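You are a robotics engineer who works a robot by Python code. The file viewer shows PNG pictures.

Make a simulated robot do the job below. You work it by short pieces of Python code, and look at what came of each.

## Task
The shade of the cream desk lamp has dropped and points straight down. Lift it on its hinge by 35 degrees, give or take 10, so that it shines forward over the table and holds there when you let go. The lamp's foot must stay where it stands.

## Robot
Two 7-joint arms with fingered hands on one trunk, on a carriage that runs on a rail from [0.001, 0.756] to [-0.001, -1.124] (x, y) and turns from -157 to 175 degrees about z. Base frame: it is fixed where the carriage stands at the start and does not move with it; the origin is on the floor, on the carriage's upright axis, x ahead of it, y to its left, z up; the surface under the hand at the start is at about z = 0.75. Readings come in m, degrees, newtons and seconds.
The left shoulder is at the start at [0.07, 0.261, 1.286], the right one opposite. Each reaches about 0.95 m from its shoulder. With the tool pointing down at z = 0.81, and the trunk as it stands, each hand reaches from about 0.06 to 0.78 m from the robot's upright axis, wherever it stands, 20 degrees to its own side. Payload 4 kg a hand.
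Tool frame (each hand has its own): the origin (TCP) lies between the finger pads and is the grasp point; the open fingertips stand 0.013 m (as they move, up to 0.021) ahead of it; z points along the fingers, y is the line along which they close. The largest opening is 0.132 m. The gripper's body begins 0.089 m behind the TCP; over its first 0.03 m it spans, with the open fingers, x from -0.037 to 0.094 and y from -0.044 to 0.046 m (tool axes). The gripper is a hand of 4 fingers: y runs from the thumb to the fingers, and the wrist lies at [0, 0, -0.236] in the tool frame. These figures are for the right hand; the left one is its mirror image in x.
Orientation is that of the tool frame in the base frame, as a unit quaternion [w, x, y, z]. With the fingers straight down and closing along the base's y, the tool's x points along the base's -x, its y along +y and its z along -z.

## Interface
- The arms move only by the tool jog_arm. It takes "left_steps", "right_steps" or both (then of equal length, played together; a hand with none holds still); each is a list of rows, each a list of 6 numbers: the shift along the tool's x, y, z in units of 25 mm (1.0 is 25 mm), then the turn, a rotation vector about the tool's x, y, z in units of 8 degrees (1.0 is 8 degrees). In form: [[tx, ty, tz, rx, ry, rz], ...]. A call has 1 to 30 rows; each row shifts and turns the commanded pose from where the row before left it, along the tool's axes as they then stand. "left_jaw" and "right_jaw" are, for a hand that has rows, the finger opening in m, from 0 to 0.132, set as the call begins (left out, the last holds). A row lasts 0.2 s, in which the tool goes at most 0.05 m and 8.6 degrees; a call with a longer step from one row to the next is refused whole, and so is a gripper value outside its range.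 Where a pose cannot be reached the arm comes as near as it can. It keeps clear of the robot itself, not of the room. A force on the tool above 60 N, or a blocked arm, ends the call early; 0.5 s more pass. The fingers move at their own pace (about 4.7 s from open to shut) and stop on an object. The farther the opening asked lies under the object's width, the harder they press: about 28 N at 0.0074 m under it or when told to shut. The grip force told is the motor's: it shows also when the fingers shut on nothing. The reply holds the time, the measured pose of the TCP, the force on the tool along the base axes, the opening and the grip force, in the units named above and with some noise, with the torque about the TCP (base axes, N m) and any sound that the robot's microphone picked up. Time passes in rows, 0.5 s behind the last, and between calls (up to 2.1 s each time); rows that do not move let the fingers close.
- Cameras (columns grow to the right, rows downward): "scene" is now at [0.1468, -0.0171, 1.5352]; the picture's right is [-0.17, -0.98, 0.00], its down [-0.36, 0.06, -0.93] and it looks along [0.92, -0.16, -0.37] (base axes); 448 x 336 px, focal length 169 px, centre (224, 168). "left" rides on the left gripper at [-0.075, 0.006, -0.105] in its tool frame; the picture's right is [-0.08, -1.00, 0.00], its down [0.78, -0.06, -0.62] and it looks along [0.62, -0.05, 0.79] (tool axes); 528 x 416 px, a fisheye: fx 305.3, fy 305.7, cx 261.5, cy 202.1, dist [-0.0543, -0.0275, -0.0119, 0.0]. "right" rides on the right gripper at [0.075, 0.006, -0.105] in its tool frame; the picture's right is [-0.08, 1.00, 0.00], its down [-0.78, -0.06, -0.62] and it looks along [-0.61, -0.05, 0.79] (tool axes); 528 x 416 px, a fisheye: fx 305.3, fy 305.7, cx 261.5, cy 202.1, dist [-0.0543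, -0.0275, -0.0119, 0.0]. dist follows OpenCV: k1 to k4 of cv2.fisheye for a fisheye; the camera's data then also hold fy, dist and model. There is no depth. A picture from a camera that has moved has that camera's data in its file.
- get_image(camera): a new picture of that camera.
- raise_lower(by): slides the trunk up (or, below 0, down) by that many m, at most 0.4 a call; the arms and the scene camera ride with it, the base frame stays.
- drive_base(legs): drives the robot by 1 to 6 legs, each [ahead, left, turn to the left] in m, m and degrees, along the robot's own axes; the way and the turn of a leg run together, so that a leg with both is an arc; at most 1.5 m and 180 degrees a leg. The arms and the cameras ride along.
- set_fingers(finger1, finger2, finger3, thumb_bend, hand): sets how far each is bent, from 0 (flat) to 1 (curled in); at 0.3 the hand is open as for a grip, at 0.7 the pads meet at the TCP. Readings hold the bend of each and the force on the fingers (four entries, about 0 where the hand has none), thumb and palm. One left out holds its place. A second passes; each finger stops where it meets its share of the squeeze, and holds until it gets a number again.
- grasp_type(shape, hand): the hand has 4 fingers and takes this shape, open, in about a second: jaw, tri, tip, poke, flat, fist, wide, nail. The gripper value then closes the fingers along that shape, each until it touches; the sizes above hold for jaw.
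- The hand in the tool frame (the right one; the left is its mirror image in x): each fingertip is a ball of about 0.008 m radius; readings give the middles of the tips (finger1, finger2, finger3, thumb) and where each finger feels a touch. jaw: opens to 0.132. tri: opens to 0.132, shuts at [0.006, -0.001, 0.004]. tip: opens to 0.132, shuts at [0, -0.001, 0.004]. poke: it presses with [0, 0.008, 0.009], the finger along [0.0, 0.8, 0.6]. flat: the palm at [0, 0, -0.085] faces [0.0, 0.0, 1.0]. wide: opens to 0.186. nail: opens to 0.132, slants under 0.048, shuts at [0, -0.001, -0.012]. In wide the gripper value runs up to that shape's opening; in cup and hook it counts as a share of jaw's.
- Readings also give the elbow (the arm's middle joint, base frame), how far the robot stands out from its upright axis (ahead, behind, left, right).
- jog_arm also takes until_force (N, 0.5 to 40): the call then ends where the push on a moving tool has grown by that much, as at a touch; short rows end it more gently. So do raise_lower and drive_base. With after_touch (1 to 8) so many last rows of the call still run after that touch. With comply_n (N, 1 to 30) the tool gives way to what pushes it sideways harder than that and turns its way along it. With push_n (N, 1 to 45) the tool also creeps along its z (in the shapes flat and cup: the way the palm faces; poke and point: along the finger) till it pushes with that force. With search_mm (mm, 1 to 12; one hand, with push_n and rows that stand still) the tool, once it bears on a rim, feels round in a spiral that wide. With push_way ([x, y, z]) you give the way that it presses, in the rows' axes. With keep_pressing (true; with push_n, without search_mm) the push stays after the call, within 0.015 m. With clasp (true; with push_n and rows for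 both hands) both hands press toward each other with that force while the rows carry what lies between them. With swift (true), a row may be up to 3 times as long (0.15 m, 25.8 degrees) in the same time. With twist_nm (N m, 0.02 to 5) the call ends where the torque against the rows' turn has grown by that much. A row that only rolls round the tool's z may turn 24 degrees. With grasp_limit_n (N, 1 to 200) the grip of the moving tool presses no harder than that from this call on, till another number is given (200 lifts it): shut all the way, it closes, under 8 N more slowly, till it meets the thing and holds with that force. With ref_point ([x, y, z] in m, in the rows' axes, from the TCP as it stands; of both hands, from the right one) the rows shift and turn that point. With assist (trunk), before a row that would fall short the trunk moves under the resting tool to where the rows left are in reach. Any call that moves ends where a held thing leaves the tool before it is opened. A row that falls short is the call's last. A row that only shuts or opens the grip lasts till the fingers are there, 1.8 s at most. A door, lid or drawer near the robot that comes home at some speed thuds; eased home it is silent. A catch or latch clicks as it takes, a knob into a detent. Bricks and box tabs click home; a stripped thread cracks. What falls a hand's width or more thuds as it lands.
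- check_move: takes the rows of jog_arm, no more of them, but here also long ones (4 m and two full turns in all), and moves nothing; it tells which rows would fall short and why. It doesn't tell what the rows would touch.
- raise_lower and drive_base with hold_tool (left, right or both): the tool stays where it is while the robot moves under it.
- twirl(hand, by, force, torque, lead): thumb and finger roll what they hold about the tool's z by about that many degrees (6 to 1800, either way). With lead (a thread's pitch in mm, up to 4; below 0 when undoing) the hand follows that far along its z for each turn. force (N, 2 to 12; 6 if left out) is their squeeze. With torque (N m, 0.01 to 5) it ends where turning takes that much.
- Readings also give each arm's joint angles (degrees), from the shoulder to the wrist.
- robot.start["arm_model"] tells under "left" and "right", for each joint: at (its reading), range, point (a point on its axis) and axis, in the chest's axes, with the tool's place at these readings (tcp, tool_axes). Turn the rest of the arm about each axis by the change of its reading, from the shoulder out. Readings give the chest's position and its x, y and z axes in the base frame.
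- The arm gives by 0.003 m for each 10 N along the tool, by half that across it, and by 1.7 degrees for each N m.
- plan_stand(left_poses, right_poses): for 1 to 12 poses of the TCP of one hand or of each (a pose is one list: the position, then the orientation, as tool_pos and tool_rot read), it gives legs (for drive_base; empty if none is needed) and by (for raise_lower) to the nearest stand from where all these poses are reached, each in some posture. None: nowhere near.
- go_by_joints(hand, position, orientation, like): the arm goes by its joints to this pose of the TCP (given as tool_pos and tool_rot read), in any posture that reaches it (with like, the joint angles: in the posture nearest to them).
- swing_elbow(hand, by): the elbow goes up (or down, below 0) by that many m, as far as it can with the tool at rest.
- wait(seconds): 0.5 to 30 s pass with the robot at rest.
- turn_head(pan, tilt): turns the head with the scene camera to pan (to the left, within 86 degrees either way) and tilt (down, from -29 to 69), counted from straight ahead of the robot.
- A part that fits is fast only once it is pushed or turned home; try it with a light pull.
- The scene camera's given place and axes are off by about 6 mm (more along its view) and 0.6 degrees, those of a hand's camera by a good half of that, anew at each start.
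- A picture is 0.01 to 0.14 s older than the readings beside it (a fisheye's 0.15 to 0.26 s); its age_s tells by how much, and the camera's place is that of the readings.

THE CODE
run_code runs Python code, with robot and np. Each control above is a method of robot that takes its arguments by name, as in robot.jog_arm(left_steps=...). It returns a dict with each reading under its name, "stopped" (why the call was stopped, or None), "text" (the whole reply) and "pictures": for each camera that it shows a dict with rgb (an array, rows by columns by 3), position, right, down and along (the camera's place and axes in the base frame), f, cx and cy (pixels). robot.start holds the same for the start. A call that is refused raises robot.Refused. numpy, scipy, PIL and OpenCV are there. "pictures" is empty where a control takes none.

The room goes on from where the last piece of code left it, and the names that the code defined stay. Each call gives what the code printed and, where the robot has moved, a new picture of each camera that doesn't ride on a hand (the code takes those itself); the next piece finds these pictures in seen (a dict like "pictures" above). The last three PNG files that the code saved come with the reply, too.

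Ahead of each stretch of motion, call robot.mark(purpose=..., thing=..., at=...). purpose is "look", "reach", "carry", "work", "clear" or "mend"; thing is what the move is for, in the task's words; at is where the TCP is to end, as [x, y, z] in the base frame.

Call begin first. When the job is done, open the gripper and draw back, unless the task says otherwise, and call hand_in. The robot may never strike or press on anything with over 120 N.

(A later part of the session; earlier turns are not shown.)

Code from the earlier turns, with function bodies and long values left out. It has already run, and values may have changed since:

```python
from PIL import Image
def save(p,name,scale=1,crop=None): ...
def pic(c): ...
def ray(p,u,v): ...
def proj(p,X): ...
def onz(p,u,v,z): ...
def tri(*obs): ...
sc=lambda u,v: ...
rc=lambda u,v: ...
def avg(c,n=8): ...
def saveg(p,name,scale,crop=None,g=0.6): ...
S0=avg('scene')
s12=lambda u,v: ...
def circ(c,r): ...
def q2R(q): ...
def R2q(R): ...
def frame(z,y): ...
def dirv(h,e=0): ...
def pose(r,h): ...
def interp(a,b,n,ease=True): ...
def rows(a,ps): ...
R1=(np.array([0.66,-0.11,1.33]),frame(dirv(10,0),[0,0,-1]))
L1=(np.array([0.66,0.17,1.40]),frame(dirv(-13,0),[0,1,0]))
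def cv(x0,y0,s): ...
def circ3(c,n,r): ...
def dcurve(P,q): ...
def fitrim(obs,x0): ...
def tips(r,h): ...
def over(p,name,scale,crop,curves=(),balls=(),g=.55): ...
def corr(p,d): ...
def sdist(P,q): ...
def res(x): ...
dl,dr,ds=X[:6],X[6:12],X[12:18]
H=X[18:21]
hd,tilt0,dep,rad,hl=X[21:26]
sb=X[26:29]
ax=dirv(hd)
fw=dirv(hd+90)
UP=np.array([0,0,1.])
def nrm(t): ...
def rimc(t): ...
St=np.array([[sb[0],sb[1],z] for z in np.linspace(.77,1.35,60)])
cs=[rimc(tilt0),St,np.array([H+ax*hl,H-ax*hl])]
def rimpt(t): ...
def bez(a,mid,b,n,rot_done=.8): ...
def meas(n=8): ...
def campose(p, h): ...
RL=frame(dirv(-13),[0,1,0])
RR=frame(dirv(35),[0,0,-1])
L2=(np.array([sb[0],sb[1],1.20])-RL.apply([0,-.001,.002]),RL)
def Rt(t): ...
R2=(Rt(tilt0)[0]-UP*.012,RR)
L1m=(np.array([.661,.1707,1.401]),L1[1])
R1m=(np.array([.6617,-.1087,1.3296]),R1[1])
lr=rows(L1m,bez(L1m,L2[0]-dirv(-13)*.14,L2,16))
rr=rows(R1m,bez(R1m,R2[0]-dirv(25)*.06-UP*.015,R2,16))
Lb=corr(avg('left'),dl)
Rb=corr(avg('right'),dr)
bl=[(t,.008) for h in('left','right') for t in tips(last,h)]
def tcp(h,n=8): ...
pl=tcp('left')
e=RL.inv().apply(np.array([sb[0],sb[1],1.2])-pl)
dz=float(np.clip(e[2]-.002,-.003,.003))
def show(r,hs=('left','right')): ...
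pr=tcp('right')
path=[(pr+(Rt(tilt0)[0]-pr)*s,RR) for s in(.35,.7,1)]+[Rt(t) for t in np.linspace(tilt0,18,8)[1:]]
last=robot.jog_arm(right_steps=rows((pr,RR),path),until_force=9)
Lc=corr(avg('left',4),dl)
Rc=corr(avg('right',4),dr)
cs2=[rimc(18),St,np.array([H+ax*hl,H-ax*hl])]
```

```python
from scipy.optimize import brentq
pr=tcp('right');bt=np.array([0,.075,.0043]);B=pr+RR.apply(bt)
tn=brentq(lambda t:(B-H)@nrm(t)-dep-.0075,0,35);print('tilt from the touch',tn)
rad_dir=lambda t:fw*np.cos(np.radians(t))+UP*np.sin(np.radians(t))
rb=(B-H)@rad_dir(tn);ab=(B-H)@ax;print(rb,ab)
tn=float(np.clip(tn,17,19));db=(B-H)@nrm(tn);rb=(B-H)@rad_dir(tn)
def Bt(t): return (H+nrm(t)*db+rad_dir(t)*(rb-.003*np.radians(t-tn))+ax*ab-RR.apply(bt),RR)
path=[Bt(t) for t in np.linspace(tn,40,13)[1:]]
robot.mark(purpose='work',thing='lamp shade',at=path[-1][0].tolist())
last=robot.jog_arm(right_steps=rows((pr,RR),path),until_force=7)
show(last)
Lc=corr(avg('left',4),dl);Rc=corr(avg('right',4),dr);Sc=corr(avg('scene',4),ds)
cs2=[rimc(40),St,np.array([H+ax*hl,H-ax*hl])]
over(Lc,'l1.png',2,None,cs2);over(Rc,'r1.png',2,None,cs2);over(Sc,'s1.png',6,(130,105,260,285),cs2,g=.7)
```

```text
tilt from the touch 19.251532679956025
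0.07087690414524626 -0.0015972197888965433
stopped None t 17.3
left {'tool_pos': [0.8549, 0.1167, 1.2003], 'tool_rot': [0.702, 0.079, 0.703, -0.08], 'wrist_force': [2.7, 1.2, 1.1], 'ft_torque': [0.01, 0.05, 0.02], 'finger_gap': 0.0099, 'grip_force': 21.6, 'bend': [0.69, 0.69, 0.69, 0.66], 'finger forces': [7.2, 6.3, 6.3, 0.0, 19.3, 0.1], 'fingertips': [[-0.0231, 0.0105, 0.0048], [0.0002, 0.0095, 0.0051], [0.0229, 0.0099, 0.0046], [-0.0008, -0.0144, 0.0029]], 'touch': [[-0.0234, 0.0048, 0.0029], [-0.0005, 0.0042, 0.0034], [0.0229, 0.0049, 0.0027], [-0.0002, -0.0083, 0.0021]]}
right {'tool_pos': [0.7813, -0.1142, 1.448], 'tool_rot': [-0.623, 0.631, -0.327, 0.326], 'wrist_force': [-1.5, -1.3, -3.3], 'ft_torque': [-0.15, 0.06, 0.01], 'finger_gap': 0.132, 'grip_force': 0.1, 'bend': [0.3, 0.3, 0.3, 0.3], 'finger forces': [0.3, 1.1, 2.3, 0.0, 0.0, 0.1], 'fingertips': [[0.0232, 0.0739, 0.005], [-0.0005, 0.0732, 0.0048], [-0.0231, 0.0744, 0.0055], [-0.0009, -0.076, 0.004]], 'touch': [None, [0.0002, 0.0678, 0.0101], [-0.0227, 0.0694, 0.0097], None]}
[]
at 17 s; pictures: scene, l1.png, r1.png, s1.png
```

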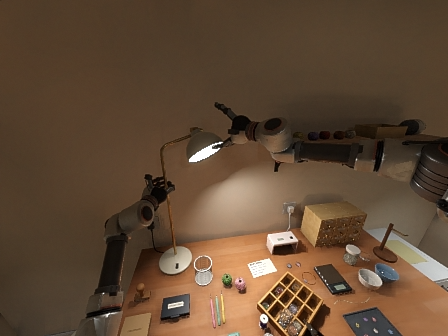

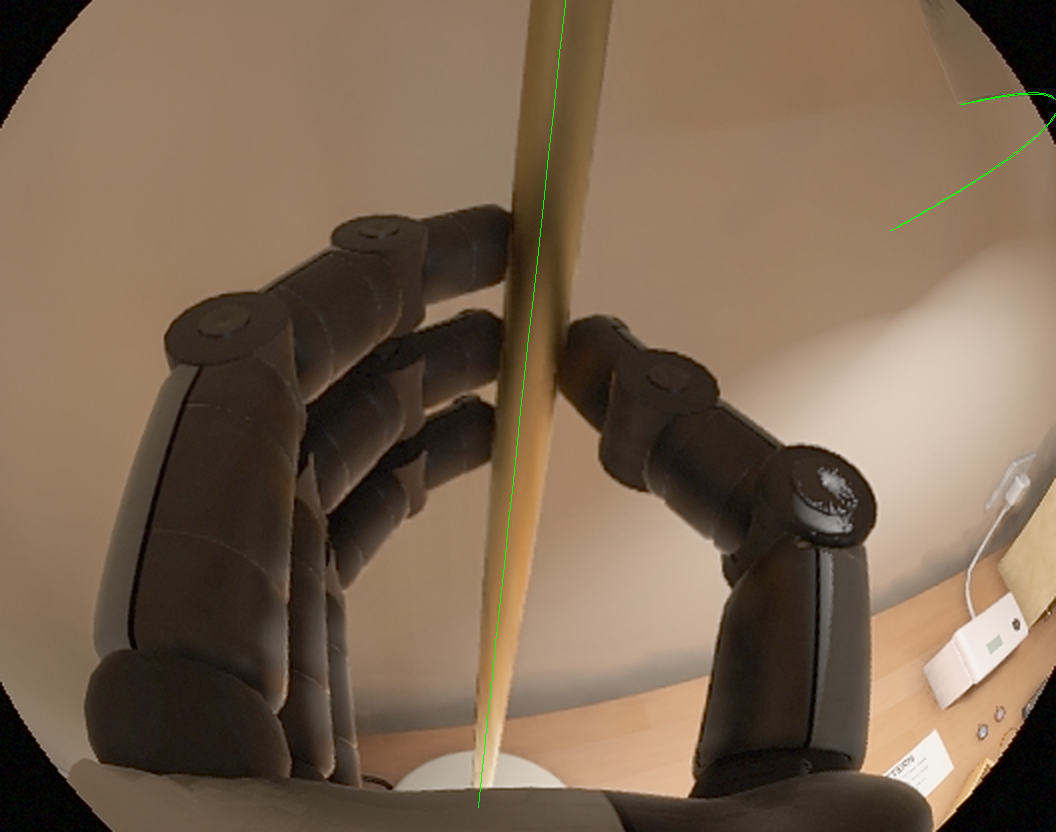

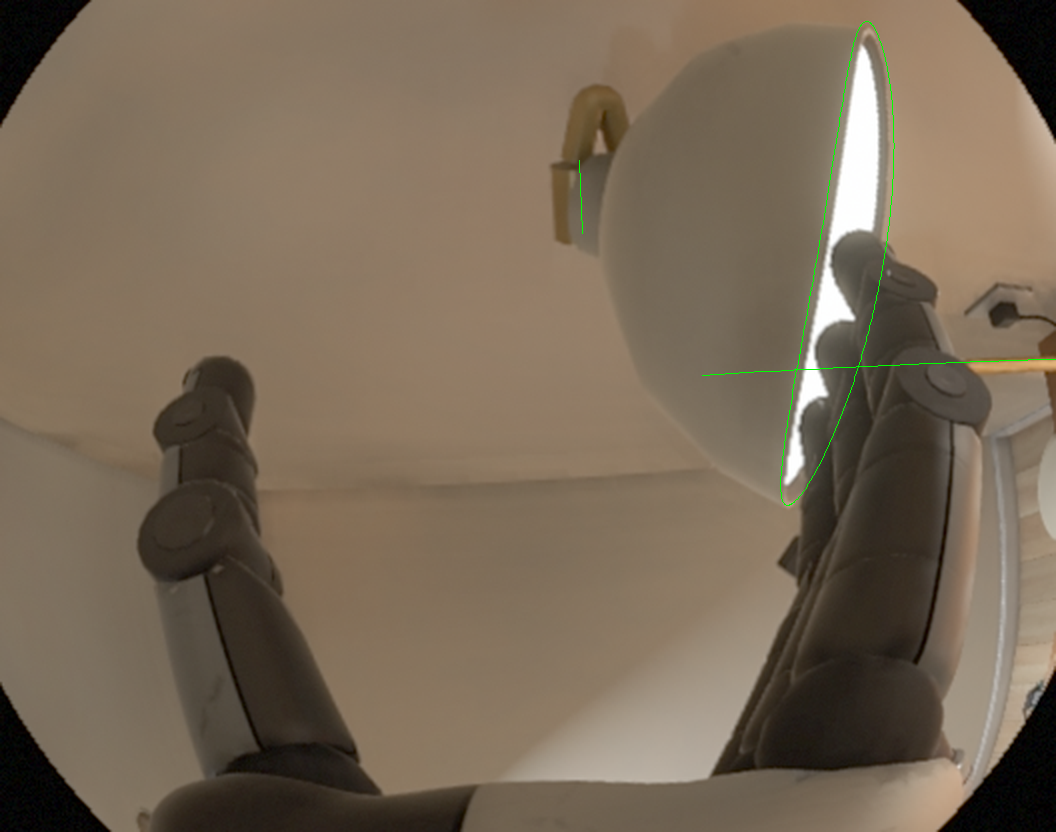

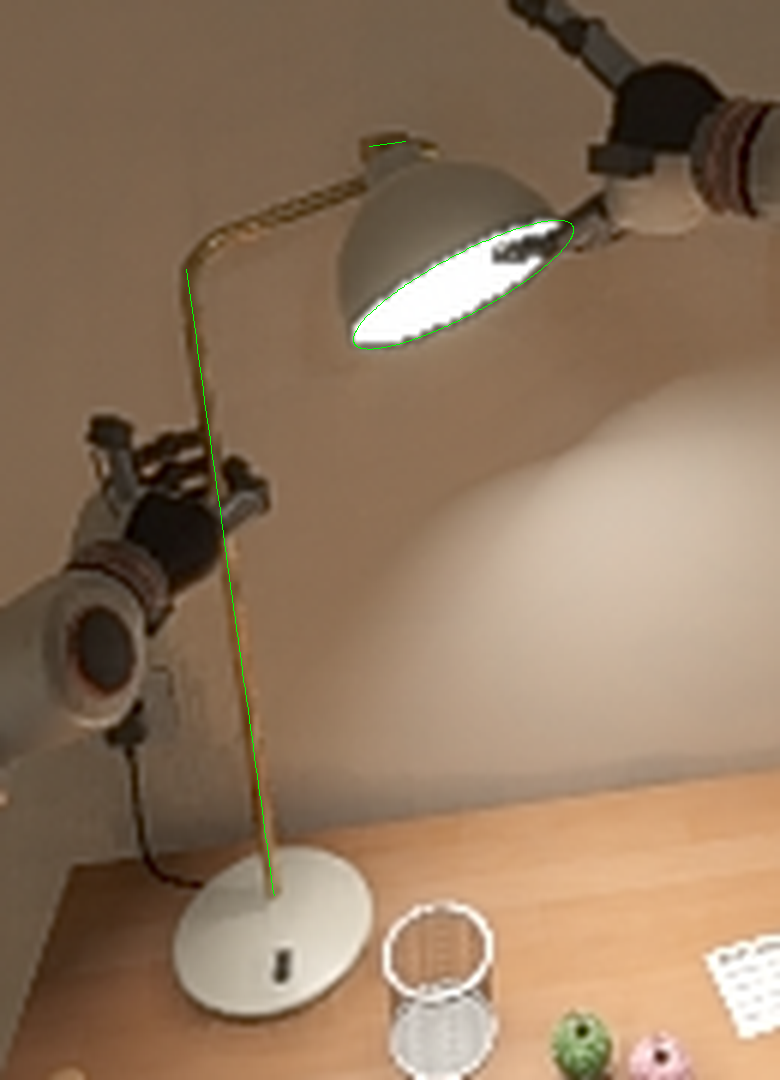

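```python
pr=tcp('right');R3=(np.array([.65,-.15,1.43]),frame(dirv(28),[0,0,-1]))
robot.mark(purpose='clear',thing='lamp shade',at=R3[0].tolist())
last=robot.jog_arm(right_steps=rows((pr,RR),bez((pr,RR),pr+fw*.04-UP*.02,R3,9,1)))
show(last)
Rc=corr(avg('right',4),dr);Sc=corr(avg('scene',4),ds)
over(Rc,'r1.png',2,None,cs2);over(Sc,'s1.png',6,(130,105,260,285),cs2,g=.7)
```

```text
stopped None t 19.5
left {'tool_pos': [0.8548, 0.1168, 1.2003], 'tool_rot': [0.702, 0.079, 0.703, -0.082], 'wrist_force': [1.5, -1.2, 0.9], 'ft_torque': [-0.05, 0.06, 0.02], 'finger_gap': 0.0099, 'grip_force': 22.4, 'bend': [0.69, 0.69, 0.69, 0.66], 'finger forces': [6.9, 6.3, 6.0, 0.1, 19.3, 0.1], 'fingertips': [[-0.0231, 0.0094, 0.0048], [0.0002, 0.0095, 0.0051], [0.0229, 0.0099, 0.0046], [-0.0007, -0.0142, 0.0034]], 'touch': [[-0.0233, 0.0039, 0.0032], [-0.0001, 0.0041, 0.0028], [0.0233, 0.0045, 0.0031], [-0.0004, -0.0076, 0.0024]]}
right {'tool_pos': [0.6502, -0.1518, 1.4303], 'tool_rot': [0.607, -0.606, 0.362, -0.365], 'wrist_force': [-0.1, 0.5, 0.2], 'ft_torque': [0.02, -0.06, -0.03], 'finger_gap': 0.1315, 'grip_force': 0.1, 'bend': [0.3, 0.3, 0.3, 0.3], 'finger forces': [0.1, 0.0, 0.1, 0.0, 0.1, 0.1], 'fingertips': [[0.0232, 0.0739, 0.005], [-0.0001, 0.0733, 0.0051], [-0.0231, 0.0735, 0.005], [0.0005, -0.075, 0.0041]]}
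[]
at 20 s; pictures: scene, r1.png, s1.png
```

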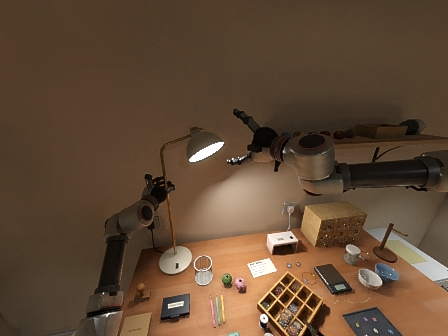

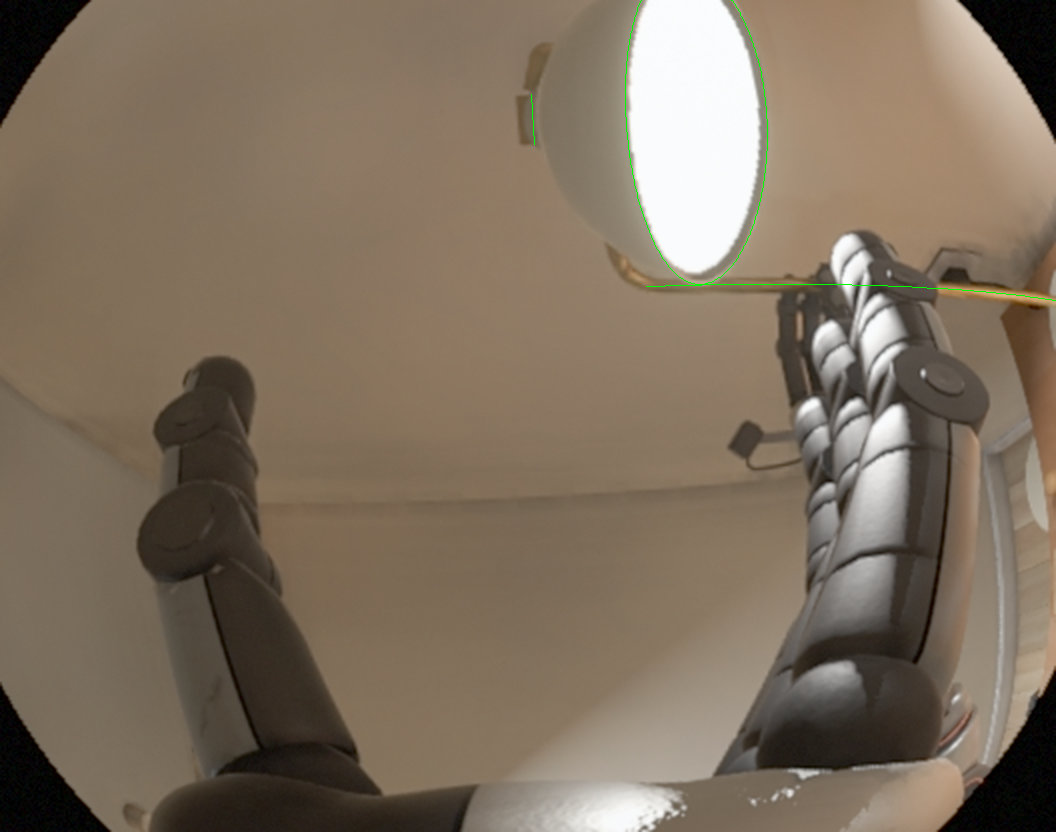

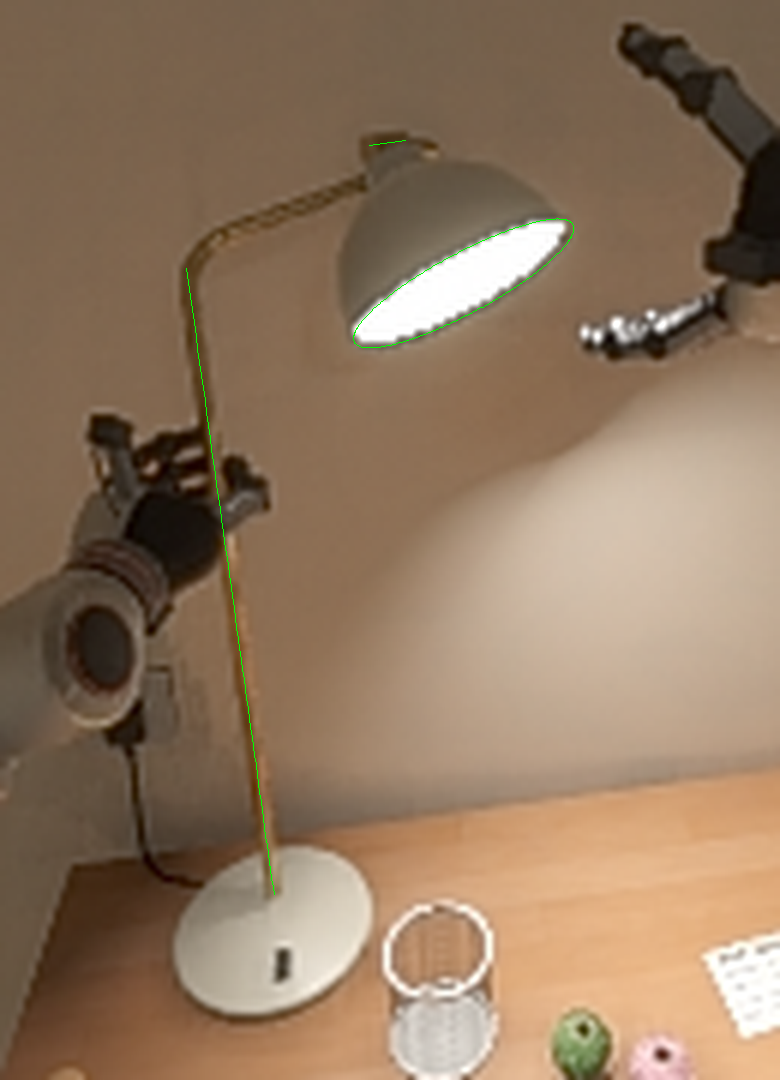

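```python
pl=tcp('left');L3=(pl-dirv(-13)*.16,RL)
lr=rows((pl,RL),interp((pl,RL),L3,9));print(robot.check_move(left_steps=lr)['text'])
robot.mark(purpose='clear',thing='lamp stem',at=L3[0].tolist())
last=robot.jog_arm(left_steps=[[0]*6]*3,left_jaw=0.09)
show(last,('left',))
if max(last['left_finger forces'])<.5 and last['left_finger_gap']>.022:
    last=robot.jog_arm(left_steps=lr);show(last,('left',))
Lc=corr(avg('left',4),dl);Rc=corr(avg('right',4),dr);Sc=corr(avg('scene',8),ds)
over(Rc,'r1.png',2,None,cs2);over(Sc,'s1.png',6,(130,105,260,285),cs2+[rimc(31),rimc(50)],g=.7)
a=np.concatenate([np.asarray(p['rgb'])[225:336,120:260] for p in (S0,Sc)],1)
Image.fromarray(a.astype(np.uint8)).resize((1400,555),Image.LANCZOS).save('cmp.png')
```

```text
every row is in reach
left fingertips at the last pose, as now bent (base frame): [[0.705, 0.159, 1.223], [0.705, 0.16, 1.2], [0.706, 0.16, 1.177], [0.698, 0.136, 1.2]]
stopped None t 21.9
left {'tool_pos': [0.8539, 0.1164, 1.1996], 'tool_rot': [0.703, 0.079, 0.703, -0.08], 'wrist_force': [-0.5, -0.3, -0.3], 'mean force': [0.19, 0.2, 0.03], 'ft_torque': [0.02, -0.02, 0.0], 'finger_gap': 0.0899, 'grip_force': 0.0, 'bend': [0.43, 0.43, 0.43, 0.43], 'finger forces': [0.0, 0.0, 0.0, 0.0, 0.0, 0.0], 'fingertips': [[-0.0227, 0.0516, 0.006], [0.0002, 0.053, 0.0054], [0.0224, 0.0513, 0.0058], [-0.0001, -0.0539, 0.0036]]}
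[]
stopped None t 24.3
left {'tool_pos': [0.6996, 0.1528, 1.2003], 'tool_rot': [0.703, 0.078, 0.703, -0.08], 'wrist_force': [0.2, -0.3, 0.4], 'ft_torque': [-0.02, 0.01, 0.01], 'finger_gap': 0.0899, 'grip_force': 0.1, 'bend': [0.43, 0.43, 0.43, 0.43], 'finger forces': [0.0, 0.0, 0.1, 0.0, 0.0, 0.0], 'fingertips': [[-0.0227, 0.0516, 0.006], [0.0002, 0.053, 0.0054], [0.0224, 0.0513, 0.0058], [-0.0001, -0.0539, 0.0036]]}
[]
at 24 s; pictures: scene, r1.png, s1.png, cmp.png
```

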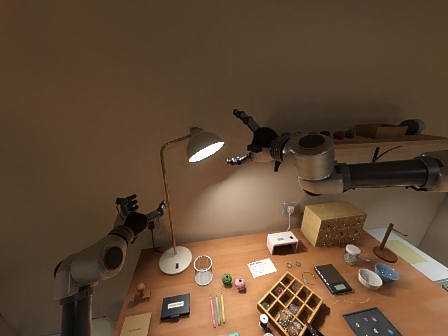

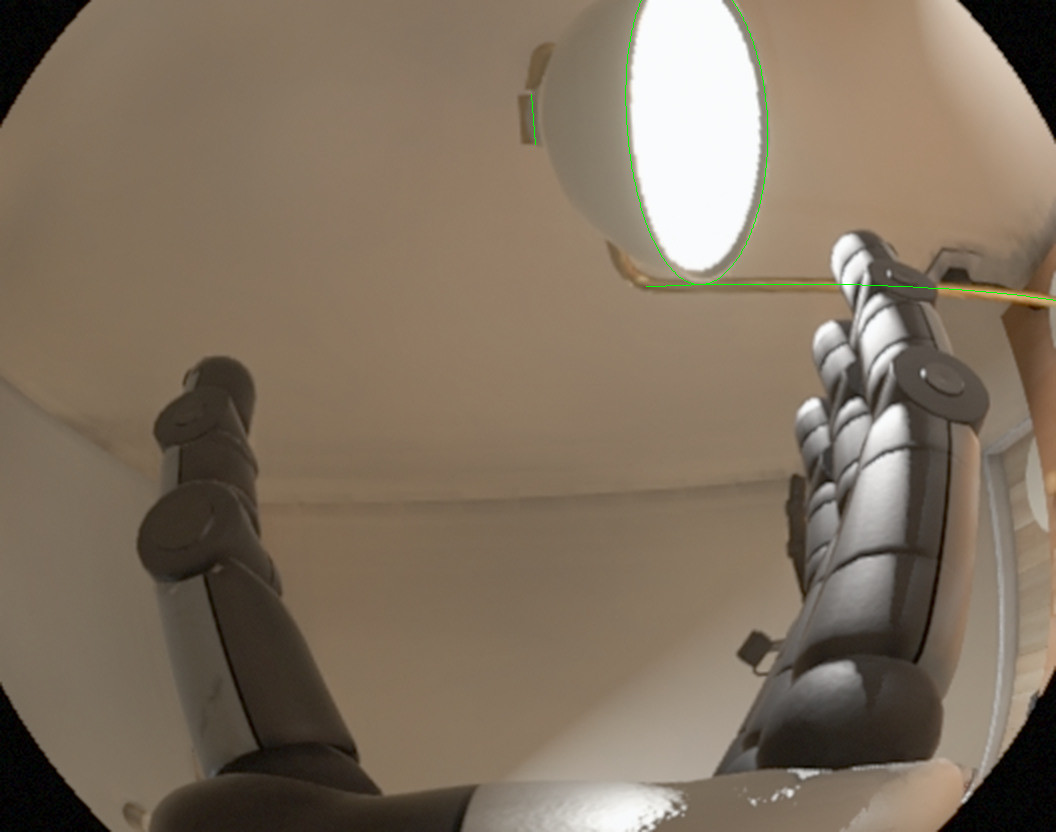

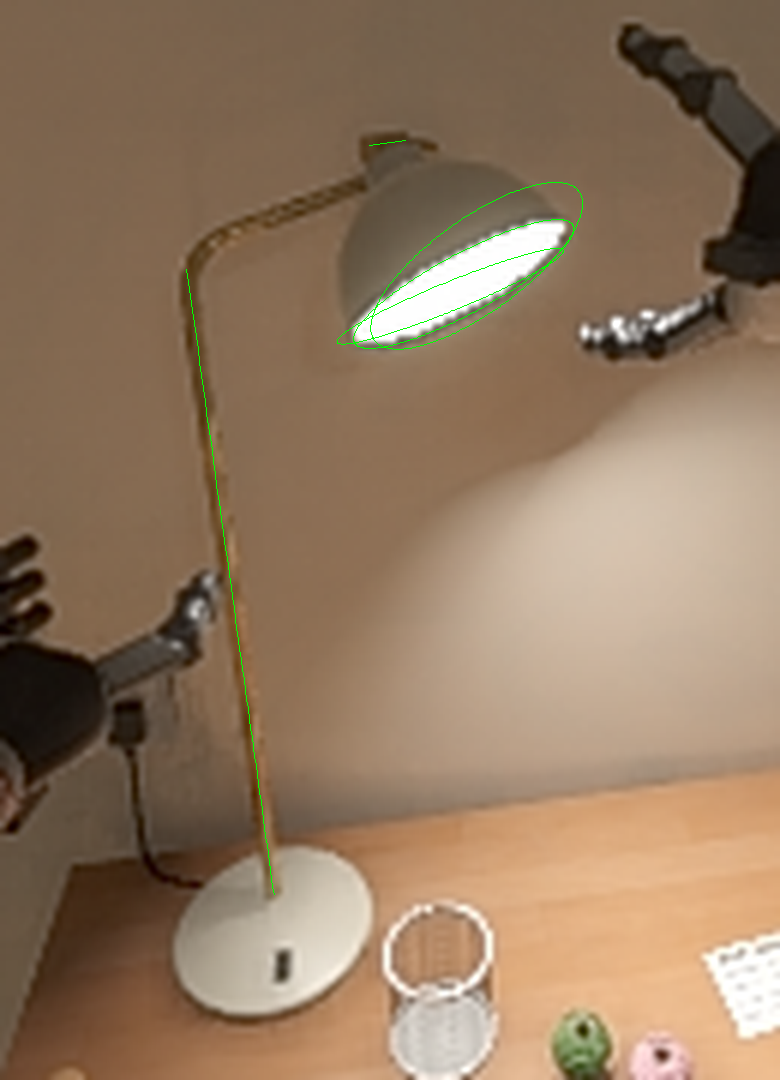

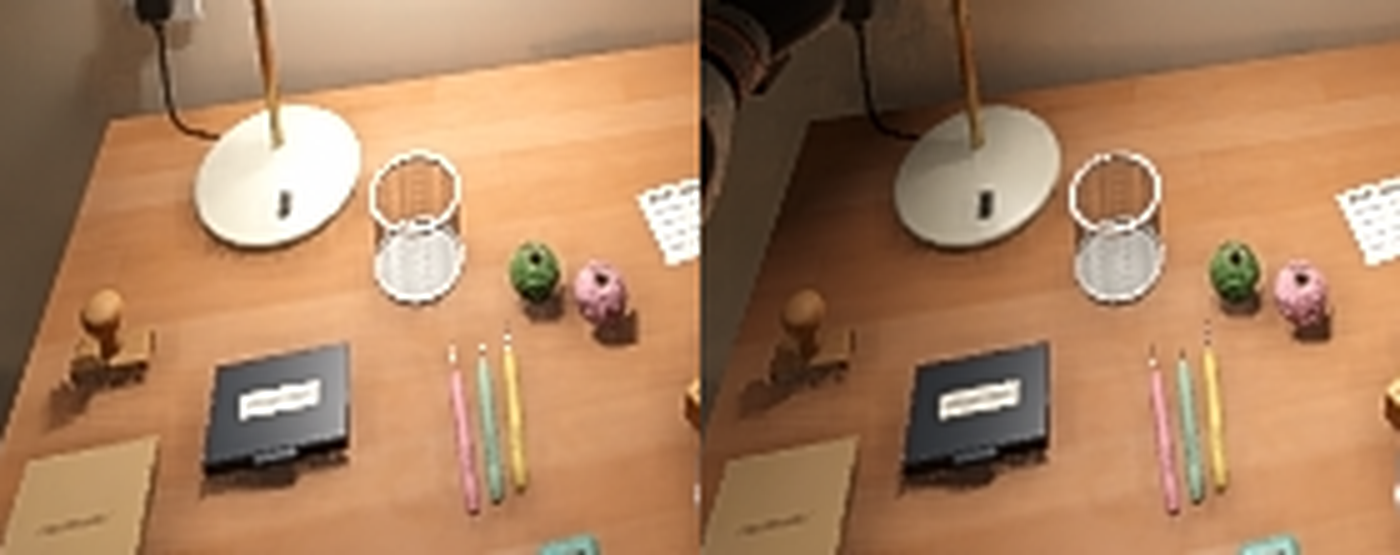

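Request:
hand_in()

```text
Handed in.
```

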